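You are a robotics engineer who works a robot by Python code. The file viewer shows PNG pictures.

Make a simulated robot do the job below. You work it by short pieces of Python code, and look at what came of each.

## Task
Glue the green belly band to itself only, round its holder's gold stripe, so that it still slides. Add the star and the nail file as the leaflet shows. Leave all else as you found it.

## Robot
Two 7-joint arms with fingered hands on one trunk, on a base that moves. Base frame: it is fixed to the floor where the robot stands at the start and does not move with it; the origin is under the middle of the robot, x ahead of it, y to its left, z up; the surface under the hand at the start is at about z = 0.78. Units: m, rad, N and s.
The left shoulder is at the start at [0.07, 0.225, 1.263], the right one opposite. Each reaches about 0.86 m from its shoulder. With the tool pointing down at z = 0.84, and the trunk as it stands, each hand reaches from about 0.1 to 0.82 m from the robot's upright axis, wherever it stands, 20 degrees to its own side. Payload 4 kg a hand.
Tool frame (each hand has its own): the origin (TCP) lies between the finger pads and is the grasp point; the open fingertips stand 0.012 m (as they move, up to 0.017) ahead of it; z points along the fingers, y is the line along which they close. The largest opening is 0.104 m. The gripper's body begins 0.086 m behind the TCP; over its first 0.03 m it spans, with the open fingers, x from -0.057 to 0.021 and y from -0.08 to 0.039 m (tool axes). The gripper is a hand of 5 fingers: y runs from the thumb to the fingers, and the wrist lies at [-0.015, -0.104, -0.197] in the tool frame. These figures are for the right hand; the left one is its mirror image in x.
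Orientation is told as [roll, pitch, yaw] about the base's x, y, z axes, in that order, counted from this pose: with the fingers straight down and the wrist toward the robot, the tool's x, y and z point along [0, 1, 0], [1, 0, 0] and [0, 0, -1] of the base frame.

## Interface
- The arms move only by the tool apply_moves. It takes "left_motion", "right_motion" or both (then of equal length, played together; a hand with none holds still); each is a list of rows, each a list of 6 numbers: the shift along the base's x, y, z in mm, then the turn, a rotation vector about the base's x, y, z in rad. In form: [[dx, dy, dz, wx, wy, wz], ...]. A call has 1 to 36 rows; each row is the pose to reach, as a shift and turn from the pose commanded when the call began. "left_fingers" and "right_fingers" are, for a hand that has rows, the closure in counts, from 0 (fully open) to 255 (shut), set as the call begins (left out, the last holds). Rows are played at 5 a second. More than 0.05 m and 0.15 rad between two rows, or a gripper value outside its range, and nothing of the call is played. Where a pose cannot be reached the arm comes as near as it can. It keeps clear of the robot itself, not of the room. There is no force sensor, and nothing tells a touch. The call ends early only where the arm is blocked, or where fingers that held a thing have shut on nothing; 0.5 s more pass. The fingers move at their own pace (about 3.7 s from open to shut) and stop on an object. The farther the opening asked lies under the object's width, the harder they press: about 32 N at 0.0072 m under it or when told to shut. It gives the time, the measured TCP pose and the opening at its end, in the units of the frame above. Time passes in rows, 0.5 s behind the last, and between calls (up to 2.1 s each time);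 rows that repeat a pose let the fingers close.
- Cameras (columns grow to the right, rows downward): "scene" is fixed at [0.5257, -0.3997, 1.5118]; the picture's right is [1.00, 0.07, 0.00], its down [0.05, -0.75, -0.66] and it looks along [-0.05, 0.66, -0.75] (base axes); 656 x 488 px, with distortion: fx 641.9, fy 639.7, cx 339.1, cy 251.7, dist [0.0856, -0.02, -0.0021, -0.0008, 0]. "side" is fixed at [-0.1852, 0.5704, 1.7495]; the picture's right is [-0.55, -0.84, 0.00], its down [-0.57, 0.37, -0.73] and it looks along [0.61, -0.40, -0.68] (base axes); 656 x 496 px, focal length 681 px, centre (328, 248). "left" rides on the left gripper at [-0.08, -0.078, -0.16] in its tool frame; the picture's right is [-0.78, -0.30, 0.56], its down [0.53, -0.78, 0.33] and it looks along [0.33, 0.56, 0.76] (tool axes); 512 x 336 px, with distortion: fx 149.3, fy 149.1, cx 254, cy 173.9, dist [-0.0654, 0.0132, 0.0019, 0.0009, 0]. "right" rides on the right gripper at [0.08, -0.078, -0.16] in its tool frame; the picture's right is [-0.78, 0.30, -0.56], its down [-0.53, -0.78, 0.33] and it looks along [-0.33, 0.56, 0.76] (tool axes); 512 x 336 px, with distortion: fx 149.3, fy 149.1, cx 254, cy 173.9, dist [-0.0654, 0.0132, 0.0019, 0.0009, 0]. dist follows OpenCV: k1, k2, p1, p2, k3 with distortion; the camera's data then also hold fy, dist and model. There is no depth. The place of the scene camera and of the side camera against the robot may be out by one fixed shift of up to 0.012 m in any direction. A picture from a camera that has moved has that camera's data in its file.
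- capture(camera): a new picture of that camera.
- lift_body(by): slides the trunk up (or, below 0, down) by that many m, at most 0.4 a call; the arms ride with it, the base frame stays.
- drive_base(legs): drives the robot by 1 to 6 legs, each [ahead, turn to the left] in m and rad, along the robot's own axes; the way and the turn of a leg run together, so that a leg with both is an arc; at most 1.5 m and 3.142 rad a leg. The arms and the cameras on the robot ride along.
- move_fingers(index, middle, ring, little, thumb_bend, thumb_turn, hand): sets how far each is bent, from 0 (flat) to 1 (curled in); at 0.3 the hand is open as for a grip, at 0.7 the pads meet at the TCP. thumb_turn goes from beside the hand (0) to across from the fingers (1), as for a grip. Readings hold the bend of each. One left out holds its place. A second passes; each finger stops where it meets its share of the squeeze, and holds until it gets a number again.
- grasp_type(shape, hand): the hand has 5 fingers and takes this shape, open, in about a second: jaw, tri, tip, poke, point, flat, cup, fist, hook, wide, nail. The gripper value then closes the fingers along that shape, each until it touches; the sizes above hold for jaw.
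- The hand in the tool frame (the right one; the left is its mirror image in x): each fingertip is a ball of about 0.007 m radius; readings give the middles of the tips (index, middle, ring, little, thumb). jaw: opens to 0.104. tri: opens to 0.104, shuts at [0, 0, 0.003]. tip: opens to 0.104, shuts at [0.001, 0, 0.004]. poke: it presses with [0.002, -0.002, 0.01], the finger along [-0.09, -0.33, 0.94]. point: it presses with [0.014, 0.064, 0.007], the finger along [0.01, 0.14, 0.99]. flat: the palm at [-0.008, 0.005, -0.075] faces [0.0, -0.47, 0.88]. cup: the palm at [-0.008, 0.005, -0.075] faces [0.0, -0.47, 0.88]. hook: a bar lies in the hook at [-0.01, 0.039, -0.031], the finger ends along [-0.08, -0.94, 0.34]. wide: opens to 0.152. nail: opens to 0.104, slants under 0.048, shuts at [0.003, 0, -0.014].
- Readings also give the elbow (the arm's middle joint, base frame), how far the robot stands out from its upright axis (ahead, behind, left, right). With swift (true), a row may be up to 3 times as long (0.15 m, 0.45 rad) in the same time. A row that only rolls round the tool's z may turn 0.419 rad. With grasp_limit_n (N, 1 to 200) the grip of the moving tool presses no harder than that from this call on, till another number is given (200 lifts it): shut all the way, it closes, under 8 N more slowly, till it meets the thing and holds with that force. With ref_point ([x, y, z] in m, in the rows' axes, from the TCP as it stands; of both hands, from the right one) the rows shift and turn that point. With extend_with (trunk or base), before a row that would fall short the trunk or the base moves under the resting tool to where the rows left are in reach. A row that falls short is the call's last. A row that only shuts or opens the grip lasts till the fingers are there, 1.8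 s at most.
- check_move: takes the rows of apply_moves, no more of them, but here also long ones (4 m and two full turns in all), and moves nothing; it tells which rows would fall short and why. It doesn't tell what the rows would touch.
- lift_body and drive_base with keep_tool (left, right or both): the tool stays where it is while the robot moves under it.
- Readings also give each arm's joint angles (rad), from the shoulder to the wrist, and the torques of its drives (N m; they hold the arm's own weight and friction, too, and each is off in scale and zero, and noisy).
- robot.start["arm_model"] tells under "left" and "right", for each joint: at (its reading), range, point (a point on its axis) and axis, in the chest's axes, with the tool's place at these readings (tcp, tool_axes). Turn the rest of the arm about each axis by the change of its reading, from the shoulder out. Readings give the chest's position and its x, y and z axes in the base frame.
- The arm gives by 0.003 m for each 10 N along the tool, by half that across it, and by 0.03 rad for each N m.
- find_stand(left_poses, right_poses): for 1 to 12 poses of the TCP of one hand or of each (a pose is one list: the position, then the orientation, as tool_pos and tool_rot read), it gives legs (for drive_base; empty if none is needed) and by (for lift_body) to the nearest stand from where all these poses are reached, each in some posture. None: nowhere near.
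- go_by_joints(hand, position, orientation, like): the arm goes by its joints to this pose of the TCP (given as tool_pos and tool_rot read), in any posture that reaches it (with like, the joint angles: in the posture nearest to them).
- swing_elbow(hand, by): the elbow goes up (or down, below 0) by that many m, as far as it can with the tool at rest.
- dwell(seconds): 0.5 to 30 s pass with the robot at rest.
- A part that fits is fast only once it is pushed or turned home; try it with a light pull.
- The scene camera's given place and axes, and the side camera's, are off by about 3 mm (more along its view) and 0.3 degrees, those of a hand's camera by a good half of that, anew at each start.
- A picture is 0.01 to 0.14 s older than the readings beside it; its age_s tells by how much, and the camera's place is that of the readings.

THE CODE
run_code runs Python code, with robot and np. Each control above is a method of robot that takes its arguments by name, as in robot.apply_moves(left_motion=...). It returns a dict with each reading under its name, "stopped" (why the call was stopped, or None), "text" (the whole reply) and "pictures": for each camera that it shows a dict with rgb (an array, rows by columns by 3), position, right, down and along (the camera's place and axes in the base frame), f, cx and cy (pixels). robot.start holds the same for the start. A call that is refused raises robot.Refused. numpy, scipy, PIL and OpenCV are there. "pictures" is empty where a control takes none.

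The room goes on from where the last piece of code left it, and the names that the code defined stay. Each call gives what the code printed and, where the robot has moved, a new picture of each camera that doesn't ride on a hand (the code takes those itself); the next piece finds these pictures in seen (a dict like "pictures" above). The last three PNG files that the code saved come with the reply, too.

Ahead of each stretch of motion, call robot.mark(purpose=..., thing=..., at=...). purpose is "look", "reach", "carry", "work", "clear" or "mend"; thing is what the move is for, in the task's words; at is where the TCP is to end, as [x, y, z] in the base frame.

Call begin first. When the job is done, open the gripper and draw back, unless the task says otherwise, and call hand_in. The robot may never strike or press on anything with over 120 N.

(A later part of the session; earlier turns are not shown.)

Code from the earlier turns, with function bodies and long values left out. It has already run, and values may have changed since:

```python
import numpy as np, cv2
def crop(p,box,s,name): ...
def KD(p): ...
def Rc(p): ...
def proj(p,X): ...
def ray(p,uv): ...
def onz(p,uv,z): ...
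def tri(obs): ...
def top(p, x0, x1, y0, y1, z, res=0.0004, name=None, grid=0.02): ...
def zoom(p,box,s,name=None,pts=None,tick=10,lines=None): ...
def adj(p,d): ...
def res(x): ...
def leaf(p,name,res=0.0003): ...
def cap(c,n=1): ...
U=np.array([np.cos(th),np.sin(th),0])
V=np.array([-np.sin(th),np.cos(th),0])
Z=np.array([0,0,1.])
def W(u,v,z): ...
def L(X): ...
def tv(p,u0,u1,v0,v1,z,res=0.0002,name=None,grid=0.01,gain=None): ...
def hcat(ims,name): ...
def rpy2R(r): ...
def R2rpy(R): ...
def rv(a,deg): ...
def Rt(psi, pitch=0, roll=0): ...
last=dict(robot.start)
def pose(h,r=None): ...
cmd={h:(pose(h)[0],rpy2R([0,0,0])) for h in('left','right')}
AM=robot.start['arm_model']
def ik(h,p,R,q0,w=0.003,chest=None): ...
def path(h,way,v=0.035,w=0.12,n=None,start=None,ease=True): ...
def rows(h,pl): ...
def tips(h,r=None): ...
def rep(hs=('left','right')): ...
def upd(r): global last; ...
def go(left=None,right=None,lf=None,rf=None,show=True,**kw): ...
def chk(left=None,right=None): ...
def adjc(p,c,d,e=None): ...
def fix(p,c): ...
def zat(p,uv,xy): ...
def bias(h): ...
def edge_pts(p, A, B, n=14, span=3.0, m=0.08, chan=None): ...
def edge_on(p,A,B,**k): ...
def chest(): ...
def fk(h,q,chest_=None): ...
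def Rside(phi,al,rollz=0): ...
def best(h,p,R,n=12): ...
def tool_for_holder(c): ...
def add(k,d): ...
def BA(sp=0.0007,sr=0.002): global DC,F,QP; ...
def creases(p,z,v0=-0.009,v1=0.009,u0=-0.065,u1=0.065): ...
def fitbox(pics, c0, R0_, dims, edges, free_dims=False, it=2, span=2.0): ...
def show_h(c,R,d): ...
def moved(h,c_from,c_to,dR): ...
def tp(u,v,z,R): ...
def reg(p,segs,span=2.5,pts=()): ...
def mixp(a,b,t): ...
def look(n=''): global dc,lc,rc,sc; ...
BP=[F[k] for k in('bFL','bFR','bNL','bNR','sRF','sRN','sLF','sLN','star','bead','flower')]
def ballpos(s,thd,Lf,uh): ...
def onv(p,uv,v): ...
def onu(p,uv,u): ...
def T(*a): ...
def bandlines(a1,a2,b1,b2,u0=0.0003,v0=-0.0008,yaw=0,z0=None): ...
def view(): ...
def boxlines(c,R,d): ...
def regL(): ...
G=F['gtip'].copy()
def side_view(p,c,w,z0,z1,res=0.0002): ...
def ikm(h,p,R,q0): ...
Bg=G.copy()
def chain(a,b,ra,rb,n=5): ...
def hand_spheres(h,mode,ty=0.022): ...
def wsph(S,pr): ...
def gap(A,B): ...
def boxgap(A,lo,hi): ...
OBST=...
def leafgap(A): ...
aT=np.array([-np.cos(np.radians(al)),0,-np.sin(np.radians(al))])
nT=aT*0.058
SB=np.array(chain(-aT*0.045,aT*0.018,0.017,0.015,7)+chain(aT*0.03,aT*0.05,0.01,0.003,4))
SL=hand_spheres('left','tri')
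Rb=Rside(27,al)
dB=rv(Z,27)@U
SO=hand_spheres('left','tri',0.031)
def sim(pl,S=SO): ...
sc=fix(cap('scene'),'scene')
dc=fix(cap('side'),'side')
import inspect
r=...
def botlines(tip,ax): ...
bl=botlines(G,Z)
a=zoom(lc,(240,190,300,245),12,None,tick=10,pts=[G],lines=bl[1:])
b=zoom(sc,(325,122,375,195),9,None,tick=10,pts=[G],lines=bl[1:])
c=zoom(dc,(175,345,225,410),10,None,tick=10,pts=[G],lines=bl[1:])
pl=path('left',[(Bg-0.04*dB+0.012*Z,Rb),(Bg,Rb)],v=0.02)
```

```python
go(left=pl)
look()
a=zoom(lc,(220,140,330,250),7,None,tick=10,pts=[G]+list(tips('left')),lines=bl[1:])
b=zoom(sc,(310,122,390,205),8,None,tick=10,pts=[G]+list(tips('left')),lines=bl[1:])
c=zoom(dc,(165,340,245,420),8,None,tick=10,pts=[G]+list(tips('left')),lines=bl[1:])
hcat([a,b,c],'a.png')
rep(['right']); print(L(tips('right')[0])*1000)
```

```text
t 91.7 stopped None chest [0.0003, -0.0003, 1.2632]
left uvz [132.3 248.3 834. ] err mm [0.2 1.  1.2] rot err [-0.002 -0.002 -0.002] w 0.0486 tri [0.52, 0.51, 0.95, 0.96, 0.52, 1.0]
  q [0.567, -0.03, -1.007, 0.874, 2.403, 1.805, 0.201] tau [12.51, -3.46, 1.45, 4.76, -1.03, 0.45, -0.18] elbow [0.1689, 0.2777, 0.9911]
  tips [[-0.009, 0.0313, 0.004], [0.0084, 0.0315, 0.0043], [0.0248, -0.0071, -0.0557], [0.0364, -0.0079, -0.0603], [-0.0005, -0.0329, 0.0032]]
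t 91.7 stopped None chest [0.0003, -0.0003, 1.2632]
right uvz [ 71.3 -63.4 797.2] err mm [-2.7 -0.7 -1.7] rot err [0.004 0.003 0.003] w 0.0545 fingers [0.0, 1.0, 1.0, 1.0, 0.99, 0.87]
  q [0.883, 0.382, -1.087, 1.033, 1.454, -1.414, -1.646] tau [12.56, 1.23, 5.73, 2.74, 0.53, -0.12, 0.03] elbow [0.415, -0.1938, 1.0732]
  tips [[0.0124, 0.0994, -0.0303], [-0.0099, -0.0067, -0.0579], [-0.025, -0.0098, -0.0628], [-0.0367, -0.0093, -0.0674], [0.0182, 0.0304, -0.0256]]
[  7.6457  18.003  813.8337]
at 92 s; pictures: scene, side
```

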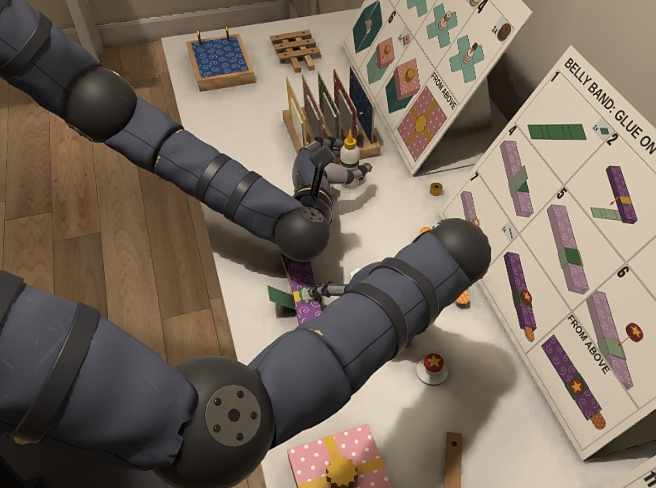

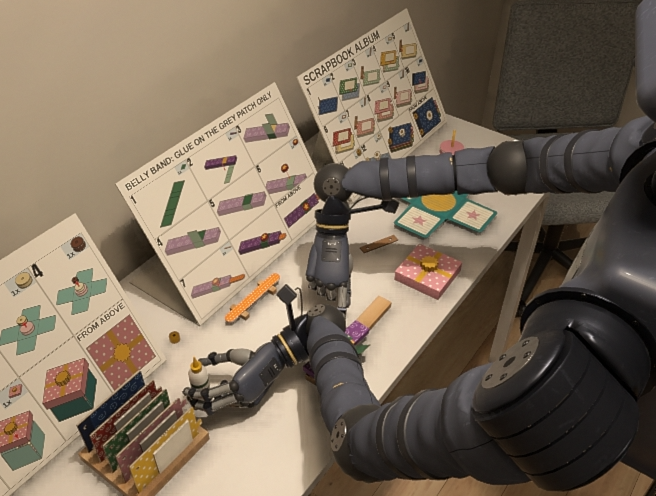

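View /a.png

```text
The path /a.png does not exist. Please provide a valid path.
```

```python
import os; print(os.getcwd())
hcat([a,b],'a.png'); c.save('b.png')
tv(sc,-0.07,0.06,-0.04,0.12,0.807,res=0.00016,name='c.png')
```

```text
/workdir/runs/start0
at 92 s; pictures: a.png, b.png, c.png
```

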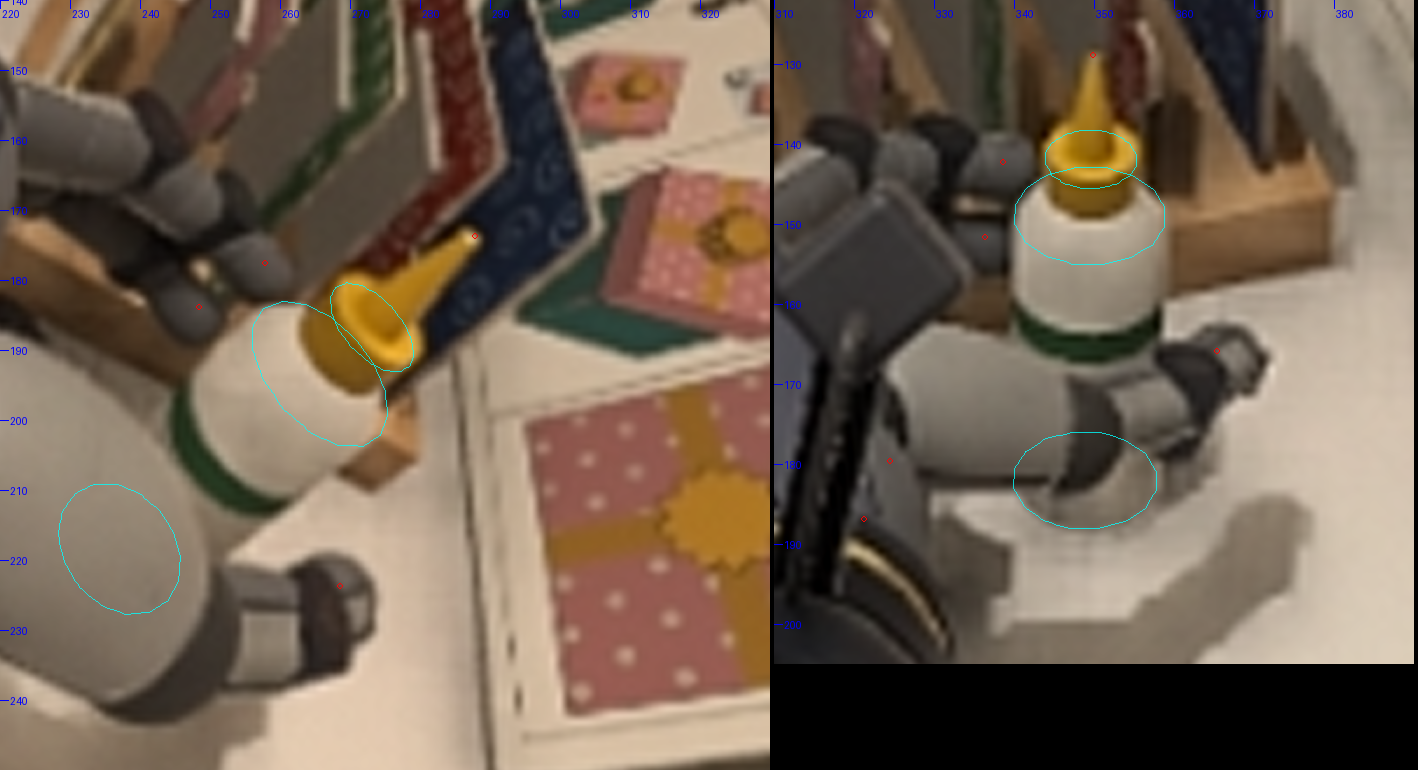

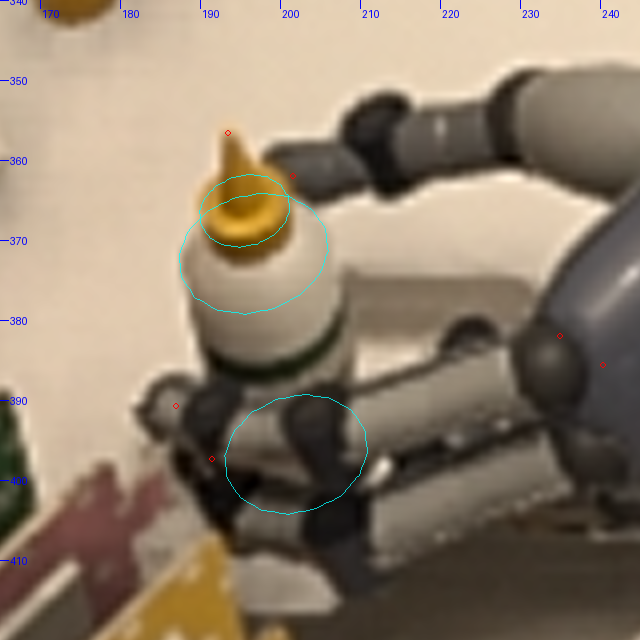

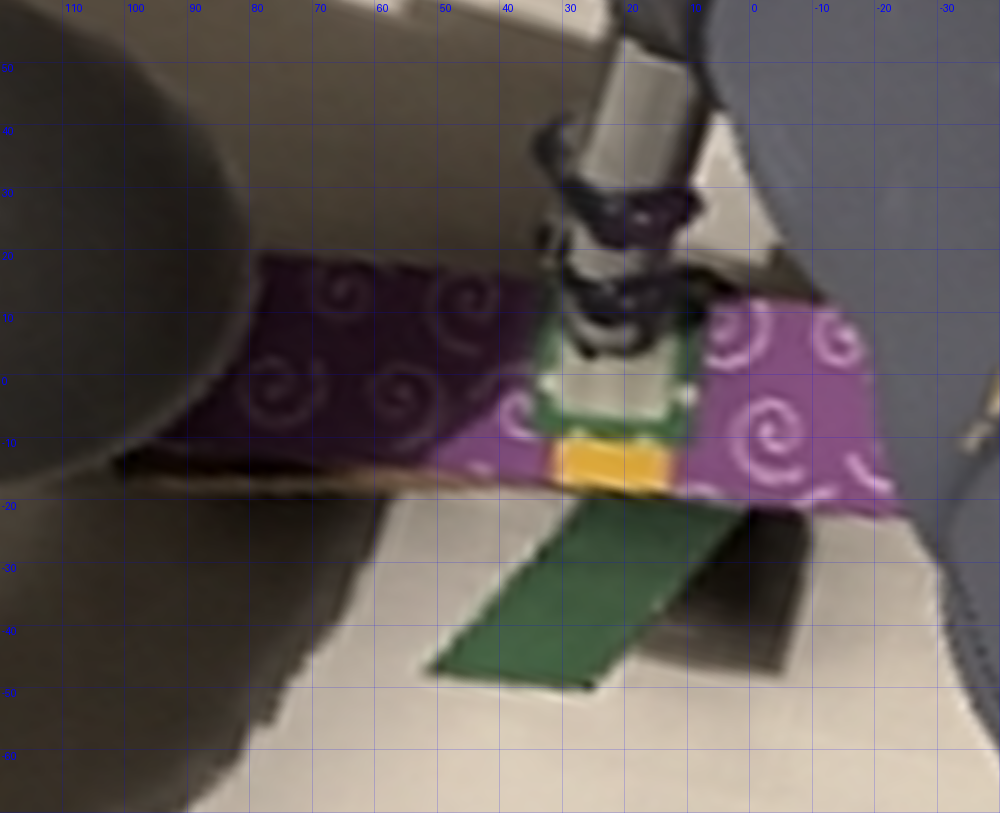

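```python
ims=[]
for i in range(6):
    r=robot.capture(camera='right')
    print(r['clock'],r['right_fingertips'][0],r['right_tool_pos'],r['right_tool_rot'],r['right_joint torques'])
    p=fix(r['pictures']['right'],'right'); ims.append(zoom(p,(230,90,320,170),4,None,tick=0))
hcat(ims[:3],'a.png'); hcat(ims[3:],'b.png')
```

```text
Traceback (most recent call last):
  File "code71", line 4, in <module>
    print(r['clock'],r['right_fingertips'][0],r['right_tool_pos'],r['right_tool_rot'],r['right_joint torques'])
          ~^^^^^^^^^
KeyError: 'clock'
at 92 s; pictures: none, as the robot has not moved
```

```python
print(r.keys(), r['text'][:300])
ims=[]
for i in range(6):
    p=fix(cap('right'),'right'); print(p['position']); ims.append(zoom(p,(230,90,320,170),5,None,tick=10))
hcat(ims[:3],'a.png'); hcat(ims[3:],'b.png')
```

```text
dict_keys(['stopped', 'text', 'taken', 'pictures']) taken
[ 0.5363 -0.0243  0.9671]
[ 0.5363 -0.0243  0.9671]
[ 0.5363 -0.0243  0.9671]
[ 0.5363 -0.0243  0.9671]
[ 0.5363 -0.0243  0.9671]
[ 0.5363 -0.0243  0.9671]
at 92 s; pictures: a.png, b.png
```

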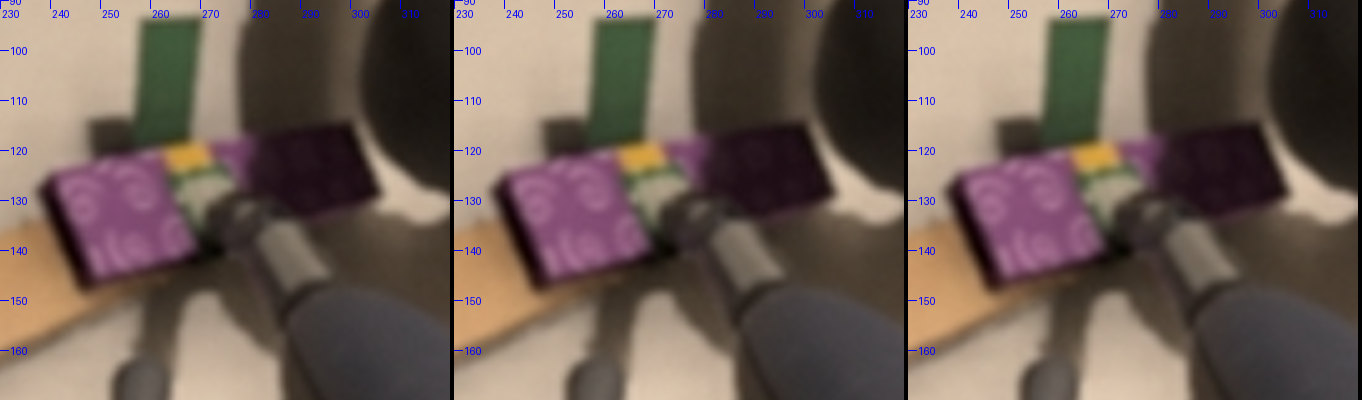

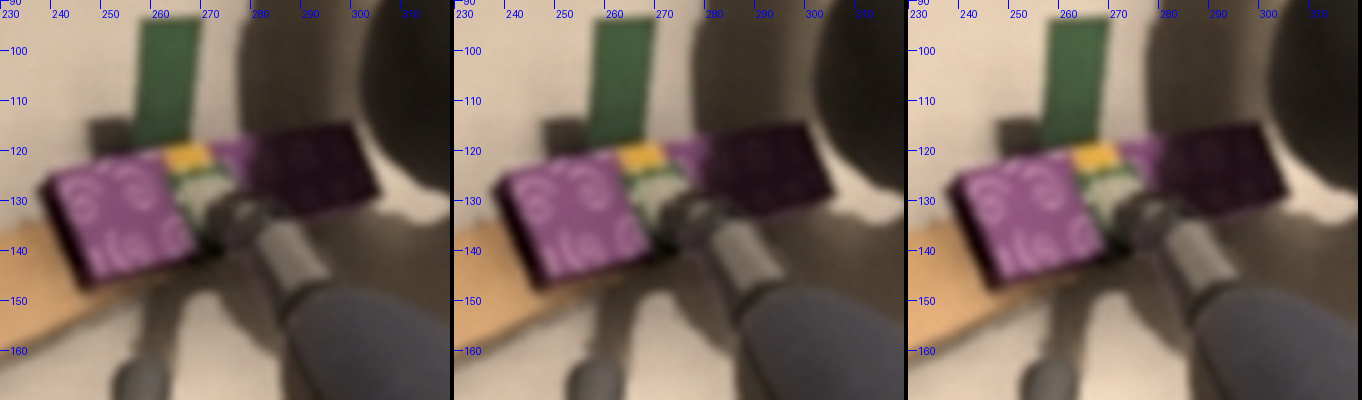

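```python
go(left=[cmd['left']],lf=255,grasp_limit_n=5)
rep(['right']); print(L(tips('right')[0])*1000)
look()
a=zoom(lc,(220,140,330,250),7,None,tick=10,pts=[G]+list(tips('left')),lines=bl[1:])
b=zoom(sc,(310,122,390,205),8,None,tick=10,pts=[G]+list(tips('left')),lines=bl[1:])
hcat([a,b],'a.png')
tv(sc,-0.07,0.06,-0.04,0.12,0.807,res=0.00016,name='c.png')
```

```text
t 93.5 stopped None chest [0.0003, -0.0005, 1.2631]
left uvz [132.1 248.  834.1] err mm [-0.   0.6  1.3] rot err [-0.002 -0.002 -0.002] w 0.0229 tri [0.61, 0.6, 0.98, 0.99, 0.62, 1.0]
  q [0.567, -0.03, -1.007, 0.876, 2.402, 1.805, 0.199] tau [12.59, -2.92, 1.12, 4.57, -0.81, 0.47, -0.19] elbow [0.1676, 0.2804, 0.9904]
  tips [[-0.0088, 0.0191, 0.004], [0.0082, 0.0198, 0.0043], [0.0245, -0.0065, -0.0585], [0.036, -0.0084, -0.0652], [0.0001, -0.0202, 0.0035]]
t 93.5 stopped None chest [0.0003, -0.0005, 1.2631]
right uvz [ 71.8 -63.1 798.2] err mm [-2.3 -0.4 -0.7] rot err [0.006 0.009 0.003] w 0.0543 fingers [0.0, 1.0, 1.0, 1.0, 0.99, 0.87]
  q [0.883, 0.382, -1.082, 1.028, 1.461, -1.419, -1.651] tau [12.21, 0.78, 5.72, 3.02, 0.57, -0.07, 0.05] elbow [0.415, -0.1938, 1.0732]
  tips [[0.0118, 0.0992, -0.0293], [-0.0099, -0.0067, -0.0579], [-0.025, -0.0098, -0.0628], [-0.0367, -0.0093, -0.0674], [0.0182, 0.0304, -0.0256]]
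[  8.7722  18.1833 814.5069]
at 94 s; pictures: scene, side, a.png, c.png
```

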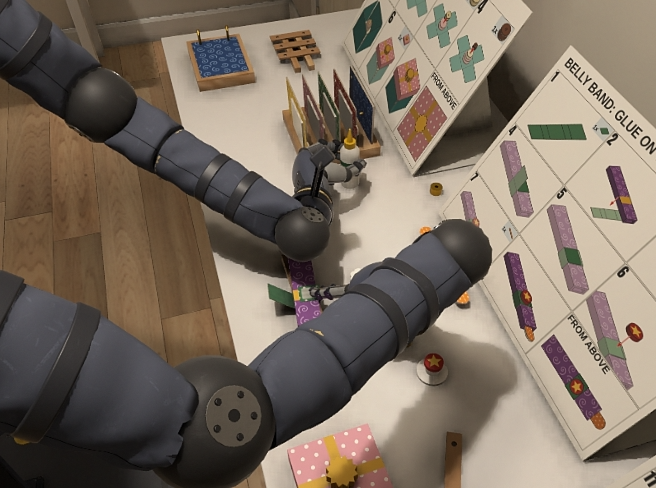

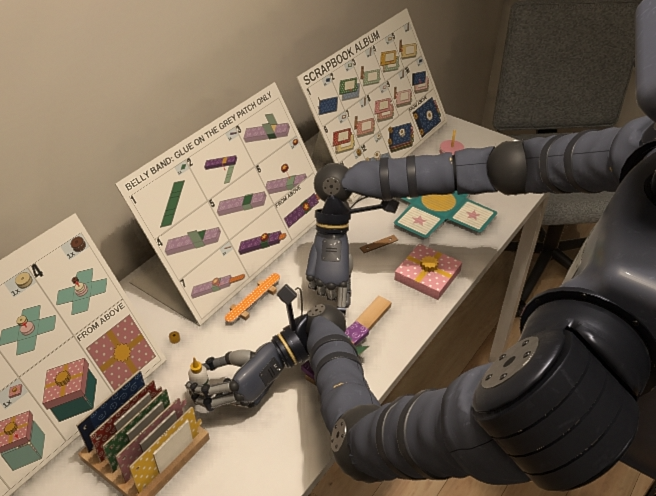

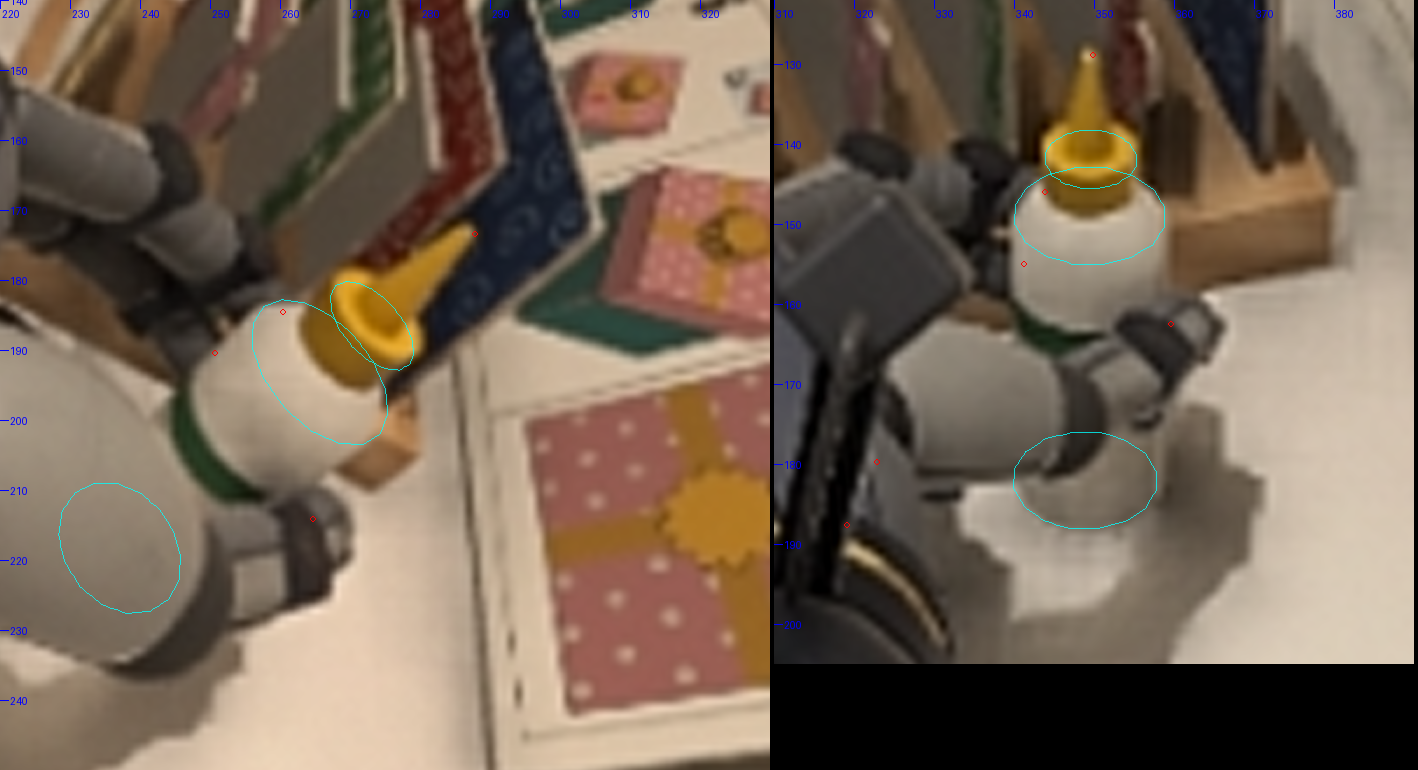

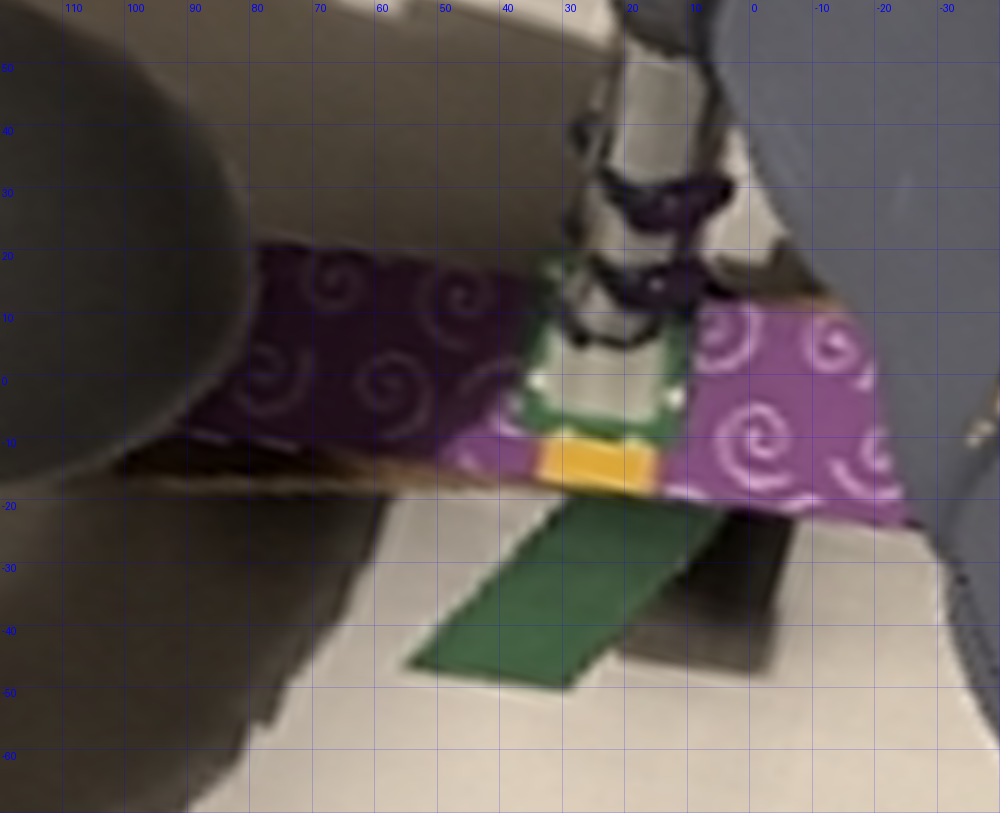

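```python
def yawshow(name='c.png'):
    return tv(sc,-0.07,0.06,-0.04,0.12,0.807,res=0.00016,name=name)
def rr():
    print(last['clock'],'ball',np.round(L(tips('right')[0])*1000,1),last['right_fingertips'][0],'tcp',np.round(L(pose('right')[0])*1000,1),last['right_joint torques'])
# planned carry
SBt=SB
lift=(Bg+0.06*Z-0.02*dB,Rb)
robot.mark(purpose='carry',thing='glue bottle',at=[float(x) for x in lift[0]])
pl=path('left',[(Bg+0.025*Z-0.004*dB,Rb),lift],v=0.02)
sim(pl,SB)
pr=path('right',[(cmd['right'][0]+0.002*Z,cmd['right'][1])],n=2,ease=False)
go(left=pl,right=pr,show=False); rr(); rep(['left'])
look(); yawshow('a.png')
upd(robot.dwell(seconds=0.5)); rr()
look(); yawshow('b.png')
zoom(lc,(220,140,330,250),7,'c.png',tick=10)
```

```text
[0.132 0.247 0.836] 232.4 [np.float64(-6.4), np.float64(32.8), np.float64(32.8), np.float64(156.2), np.float64(250.3), np.float64(-17.0)] 83.9
[0.131 0.247 0.847] 231.2 [np.float64(4.2), np.float64(33.5), np.float64(33.4), np.float64(154.9), np.float64(248.8), np.float64(-17.0)] 90.3
[0.127 0.245 0.864] 228.4 [np.float64(21.2), np.float64(38.6), np.float64(35.2), np.float64(151.6), np.float64(245.2), np.float64(-17.0)] 101.8
[0.121 0.242 0.88 ] 223.9 [np.float64(37.5), np.float64(48.7), np.float64(38.4), np.float64(147.4), np.float64(239.3), np.float64(-17.0)] 115.2
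[0.116 0.239 0.89 ] 220.6 [np.float64(46.9), np.float64(56.1), np.float64(40.8), np.float64(144.5), np.float64(235.0), np.float64(-14.1)] 124.1
[0.114 0.238 0.893] 219.4 [np.float64(50.0), np.float64(58.7), np.float64(41.7), np.float64(143.5), np.float64(233.5), np.float64(-12.3)] 127.1
95.3 ball [ 10.7  16.5 813.1] [0.0112, 0.0961, -0.0238] tcp [ 71.3 -61.7 801.7] [11.97, 1.19, 5.24, 1.88, -0.02, 0.13, -0.14]
t 95.3 stopped None chest [-0.0002, -0.0003, 1.2633]
left uvz [112.5 238.6 893. ] err mm [-1.8  0.3  0.2] rot err [-0.003  0.002 -0.003] w 0.0232 tri [0.61, 0.6, 1.0, 1.0, 0.62, 1.0]
  q [0.489, 0.01, -0.913, 1.197, 2.253, 1.927, -0.03] tau [12.31, -4.14, 1.09, 4.91, -1.15, 0.22, -0.06] elbow [0.1449, 0.2852, 0.9753]
  tips [[-0.0088, 0.0191, 0.004], [0.0082, 0.0198, 0.0043], [0.0249, -0.0052, -0.064], [0.0374, -0.0061, -0.0697], [0.0004, -0.0191, 0.0032]]
96.9 ball [  7.5  22.  816.5] [0.0126, 0.1027, -0.0327] tcp [ 73.2 -62.5 798.1] [12.35, 1.11, 5.82, 3.11, 0.58, -0.05, 0.03]
at 97 s; pictures: scene, side, a.png, b.png, c.png
```

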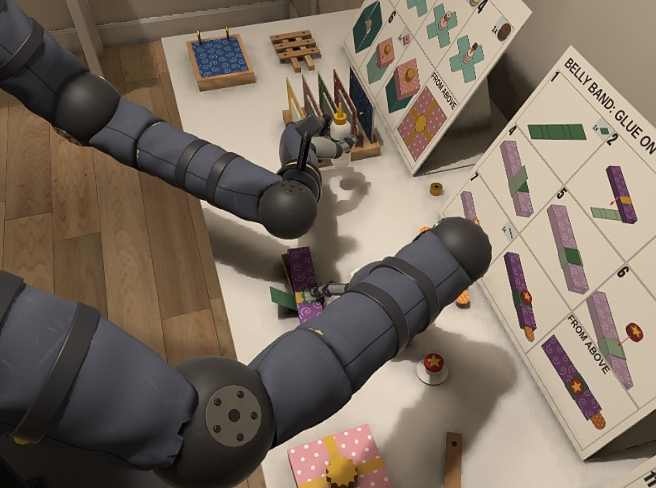

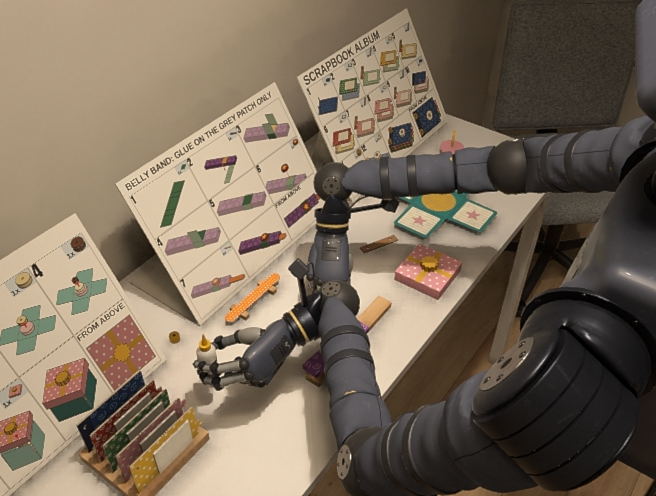

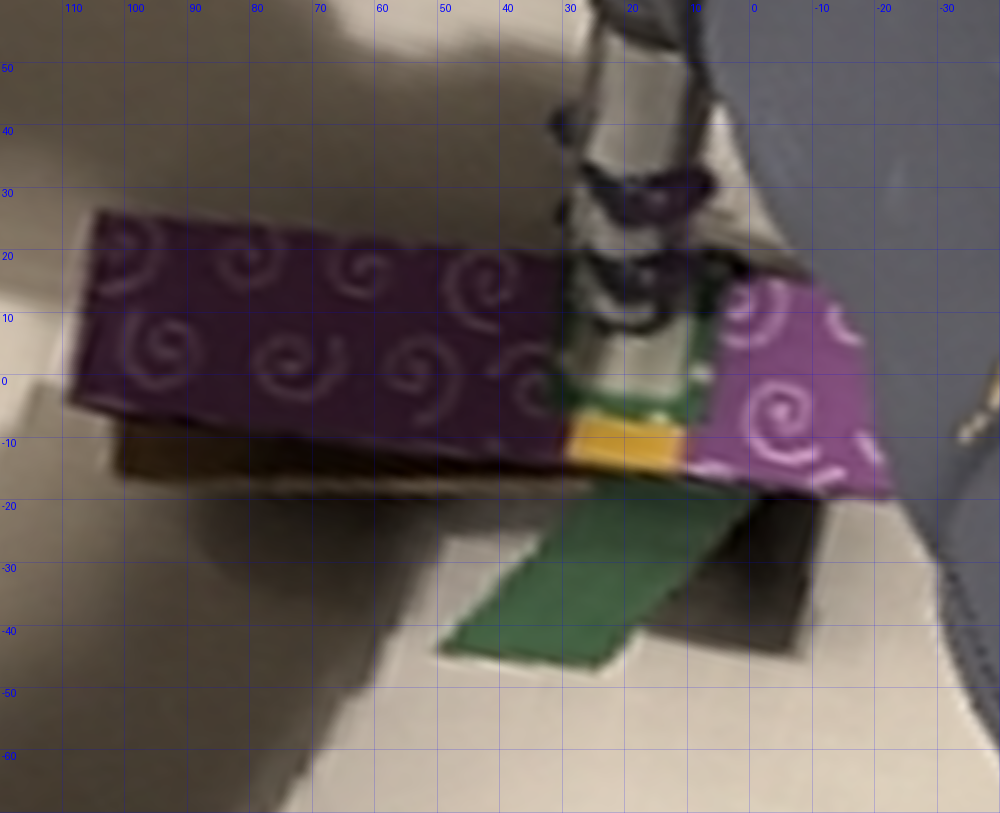

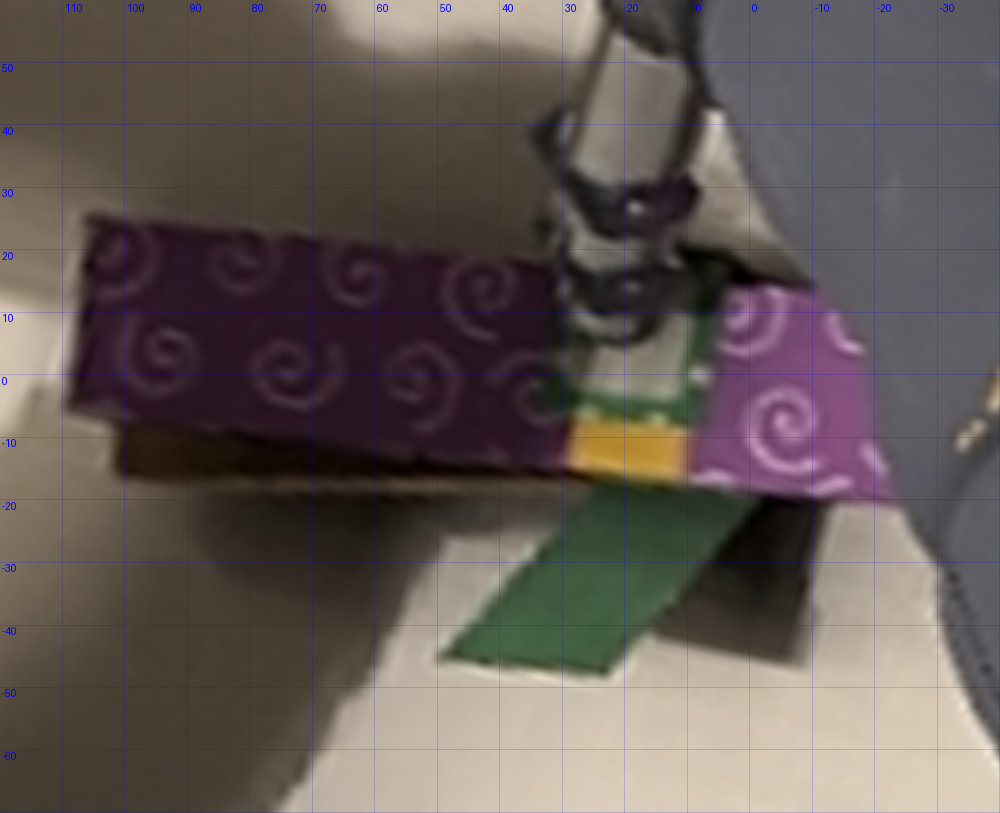

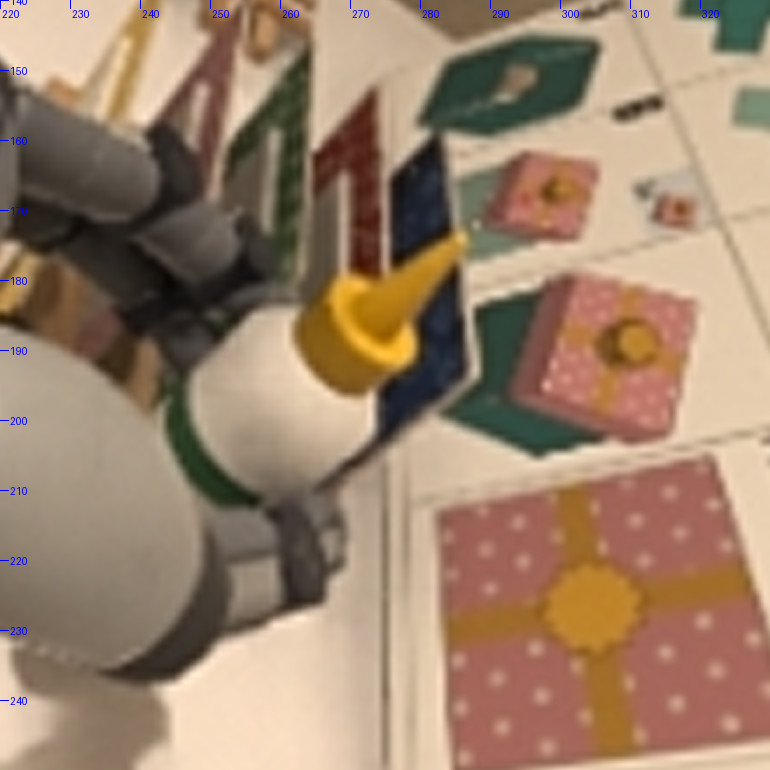

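```python
robot.mark(purpose='work',thing='green belly band (hold far flap down)',at=[float(x) for x in cmd['right'][0]])
r=go(right=[cmd['right']],grasp_limit_n=1.5,show=False); rr(); print(r['text'][-600:])
upd(robot.dwell(seconds=0.5)); rr()
upd(robot.dwell(seconds=0.5)); rr()
look(); yawshow('b.png')
```

```text
97.9 ball [ 10.4  18.  813.3] [0.0121, 0.098, -0.0282] tcp [ 72.9 -62.1 798.6] [11.98, 1.02, 5.36, 2.92, 0.5, -0.07, -0.03]
0067, -0.0579], [-0.025, -0.0098, -0.0628], [-0.0367, -0.0093, -0.0674], [0.0182, 0.0304, -0.0256]]
right_joint angles: [0.885, 0.384, -1.084, 1.037, 1.457, -1.419, -1.644]
right_joint torques: [11.98, 1.02, 5.36, 2.92, 0.5, -0.07, -0.03]
right_elbow: [0.4172, -0.1945, 1.0704]
right joints allow a turn about the tool's z of: [2.443, -1.571]
trunk travel left (down, up): [-0.758, 0.182]
robot x, y, heading: [0.0022, 0.0007, 0.376]
stands out: [0.642, 0.27, 0.308, 0.412]
chest position: [-0.0006, 0.0001, 1.2622]
chest axes: [[0.932, 0.3625, -0.0002], [-0.3625, 0.932, 0.0], [0.0001, 0.0001, 1.0]]
98.5 ball [  9.   18.2 812.5] [0.0115, 0.0994, -0.0274] tcp [ 71.8 -63.2 798.7] [12.41, 1.06, 5.83, 2.78, 0.43, -0.22, -0.05]
99.0 ball [  9.1  18.  812.5] [0.012, 0.0994, -0.0278] tcp [ 72.2 -63.4 798.3] [12.23, 1.0, 5.62, 2.75, 0.52, -0.2, -0.02]
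at 99 s; pictures: scene, side, b.png
```

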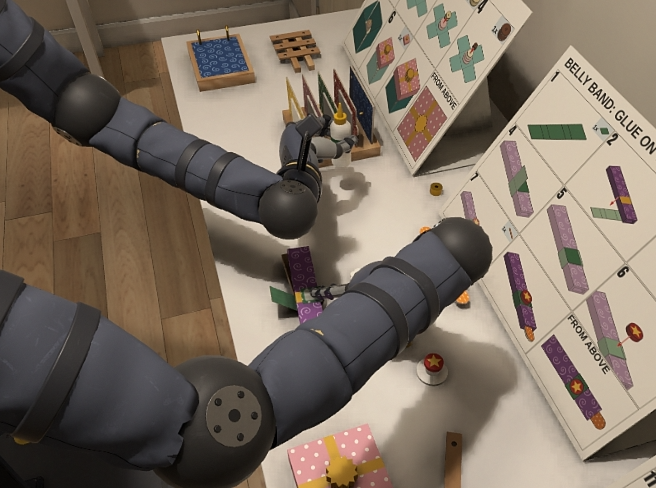

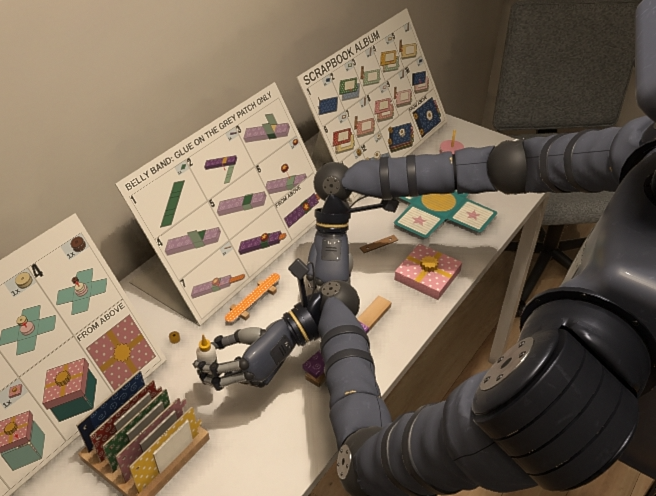

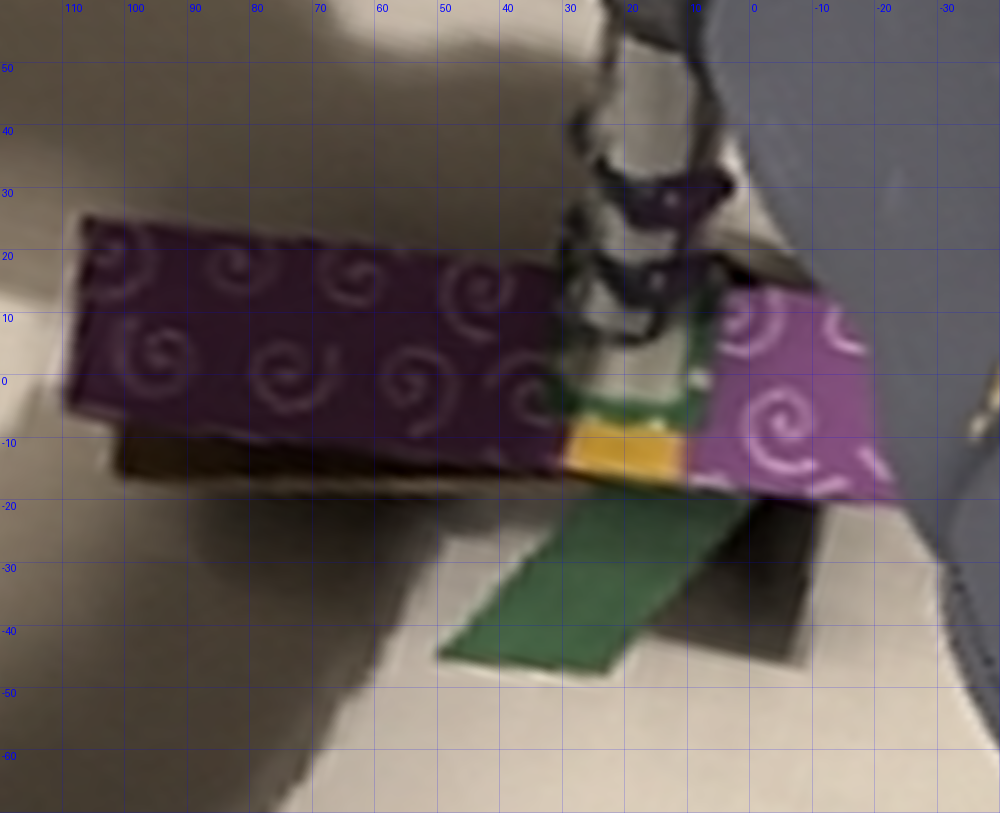

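```python
SR=wsph(hand_spheres('right','flat'),pose('right'))
OBST['flap']=([-0.050,0.009,0.8],[-0.030,0.040,0.825]); OBST['holder']=([-0.02,-0.032,0.7],[0.026,0.11,0.807])
OB={k:v for k,v in OBST.items() if k!='bottle'}
print(SB); print(len(SL),len(SO))
tgt=W(0.0,0.019,0.808)
q0=np.array([0.9,0.3,-1.5,1.0,-0.6,1.2,-0.6])
for phi in(-70,-80,-90):
  for al in(0,5):
    for rz in(188,196,204):
        R=Rside(phi,al,rz); p=tgt-R@nT
        q,e,m=ikm('left',p,R,q0)
        A=wsph(SL,(p,R)); B=wsph(SB,(p,R))
        ax=R@aT
        print(phi,al,rz,'ax',np.round([ax@U,ax@V,ax[2]],2),'e',round(e*1000,1),'m',round(m,2),np.round(q,2),'hand',gap(A,SR),[float(boxgap(A,*o)) for o in OB.values()],'bot',gap(B,SR),boxgap(B,*OB['flap']))
print(AM['left']['range'])
```

```text
[[ 0.0428  0.      0.0139  0.017 ]
 [ 0.0328  0.      0.0107  0.0167]
 [ 0.0228  0.      0.0074  0.0163]
 [ 0.0128  0.      0.0042  0.016 ]
 [ 0.0029  0.      0.0009  0.0157]
 [-0.0071  0.     -0.0023  0.0153]
 [-0.0171  0.     -0.0056  0.015 ]
 [-0.0285  0.     -0.0093  0.01  ]
 [-0.0349  0.     -0.0113  0.0077]
 [-0.0412  0.     -0.0134  0.0053]
 [-0.0476  0.     -0.0155  0.003 ]]
71 71
-70 0 188 ax [ 0.02  0.34 -0.94] e 0.0 m 0.81 [ 0.78  0.41 -1.43  1.12 -0.44  1.08 -0.6 ] hand (np.float64(19.4), 70, 52) [-12.5, 80.5, 47.9, 35.9, 14.9] bot (np.float64(1.5), 10, 57) 20.9
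-70 0 196 ax [ 0.14  0.38 -0.91] e 0.0 m 0.85 [ 0.77  0.44 -1.43  1.22 -0.54  0.97 -0.64] hand (np.float64(22.0), 70, 52) [-1.2, 96.0, 60.8, 32.3, 8.1] bot (np.float64(2.3), 10, 57) 16.7
-70 0 204 ax [ 0.26  0.42 -0.87] e 0.0 m 0.88 [ 0.77  0.48 -1.45  1.31 -0.63  0.87 -0.67] hand (np.float64(25.3), 70, 52) [10.2, 98.5, 75.5, 28.4, 2.6] bot (np.float64(3.0), 10, 57) 12.4
-70 5 188 ax [-0.01  0.41 -0.91] e 0.0 m 0.82 [ 0.81  0.41 -1.46  1.16 -0.49  1.02 -0.49] hand (np.float64(14.7), 70, 52) [-0.1, 95.5, 56.5, 34.5, 15.6] bot (np.float64(1.1), 10, 57) 21.5
-70 5 196 ax [ 0.11  0.45 -0.88] e 0.0 m 0.85 [ 0.82  0.45 -1.48  1.26 -0.58  0.92 -0.52] hand (np.float64(17.6), 70, 52) [11.2, 98.7, 70.6, 30.4, 9.0] bot (np.float64(1.9), 10, 57) 17.4
-70 5 204 ax [ 0.23  0.49 -0.84] e 0.0 m 0.87 [ 0.83  0.47 -1.5   1.34 -0.68  0.82 -0.54] hand (np.float64(21.3), 70, 52) [22.6, 101.8, 85.8, 26.2, 3.5] bot (np.float64(2.7), 10, 57) 13.2
-80 0 188 ax [ 0.08  0.33 -0.94] e 0.0 m 0.7 [ 0.88  0.31 -1.55  0.92 -0.39  1.31 -0.65] hand (np.float64(18.6), 70, 52) [-12.5, 78.7, 41.8, 34.0, 14.8] bot (np.float64(1.9), 10, 57) 19.1
-80 0 196 ax [ 0.2   0.35 -0.91] e 0.0 m 0.76 [ 0.86  0.36 -1.51  1.05 -0.51  1.2  -0.68] hand (np.float64(22.8), 70, 52) [-1.2, 90.5, 50.0, 32.6, 8.1] bot (np.float64(2.8), 10, 57) 14.6
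-80 0 204 ax [ 0.33  0.37 -0.87] e 0.0 m 0.81 [ 0.85  0.41 -1.49  1.16 -0.61  1.09 -0.72] hand (np.float64(27.5), 70, 53) [10.2, 99.7, 60.6, 30.2, 2.5] bot (np.float64(3.5), 10, 57) 10.0
-80 5 188 ax [ 0.06  0.41 -0.91] e 0.0 m 0.72 [ 0.9   0.32 -1.55  0.98 -0.46  1.24 -0.54] hand (np.float64(14.4), 70, 52) [-0.1, 95.3, 53.0, 34.7, 15.2] bot (np.float64(1.7), 10, 57) 19.3
-80 5 196 ax [ 0.19  0.43 -0.88] e 0.0 m 0.77 [ 0.89  0.37 -1.53  1.09 -0.57  1.14 -0.57] hand (np.float64(19.0), 70, 52) [11.2, 100.1, 62.9, 31.3, 8.4] bot (np.float64(2.5), 10, 57) 14.8
-80 5 204 ax [ 0.31  0.44 -0.84] e 0.0 m 0.81 [ 0.89  0.41 -1.52  1.2  -0.67  1.04 -0.6 ] hand (np.float64(24.1), 70, 52) [22.6, 103.2, 74.3, 28.1, 2.5] bot (np.float64(3.3), 10, 57) 10.3
-90 0 188 ax [ 0.13  0.31 -0.94] e 0.0 m 0.46 [ 0.98  0.16 -1.77  0.66 -0.26  1.55 -0.74] hand (np.float64(18.8), 70, 52) [-12.5, 88.1, 53.4, 32.4, 14.8] bot (np.float64(2.4), 10, 57) 17.3
-90 0 196 ax [ 0.26  0.31 -0.91] e 0.0 m 0.59 [ 0.97  0.25 -1.68  0.84 -0.41  1.41 -0.78] hand (np.float64(24.4), 70, 52) [-1.2, 96.6, 56.1, 29.7, 8.1] bot (np.float64(3.2), 10, 57) 12.7
-90 0 204 ax [ 0.39  0.31 -0.87] e 0.0 m 0.71 [ 0.94  0.31 -1.61  0.98 -0.55  1.3  -0.81] hand (np.float64(29.8), 70, 53) [10.2, 104.2, 60.1, 27.1, 2.0] bot (np.float64(4.0), 10, 57) 8.1
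-90 5 188 ax [ 0.13  0.39 -0.91] e 0.0 m 0.54 [ 1.    0.19 -1.72  0.75 -0.35  1.47 -0.63] hand (np.float64(15.4), 70, 52) [-0.1, 104.4, 64.7, 35.4, 15.2] bot (np.float64(2.2), 10, 57) 16.9
-90 5 196 ax [ 0.26  0.39 -0.88] e 0.0 m 0.65 [ 0.98  0.26 -1.66  0.9  -0.49  1.36 -0.67] hand (np.float64(21.4), 70, 52) [11.2, 111.4, 69.7, 32.7, 8.5] bot (np.float64(3.1), 10, 57) 12.3
-90 5 204 ax [ 0.39  0.38 -0.84] e 0.0 m 0.72 [ 0.96  0.32 -1.6   1.03 -0.62  1.25 -0.7 ] hand (np.float64(27.5), 70, 52) [22.6, 114.4, 75.3, 30.3, 2.5] bot (np.float64(3.9), 10, 57) 7.7
[[-1.15192, 2.96706], [-0.40143, 2.56563], [-2.56563, 2.56563], [0.03491, 2.51327], [-2.86234, 2.86234], [-2.00713, 2.00713], [-3.00197, 3.00197]]
at 99 s; pictures: none, as the robot has not moved
```

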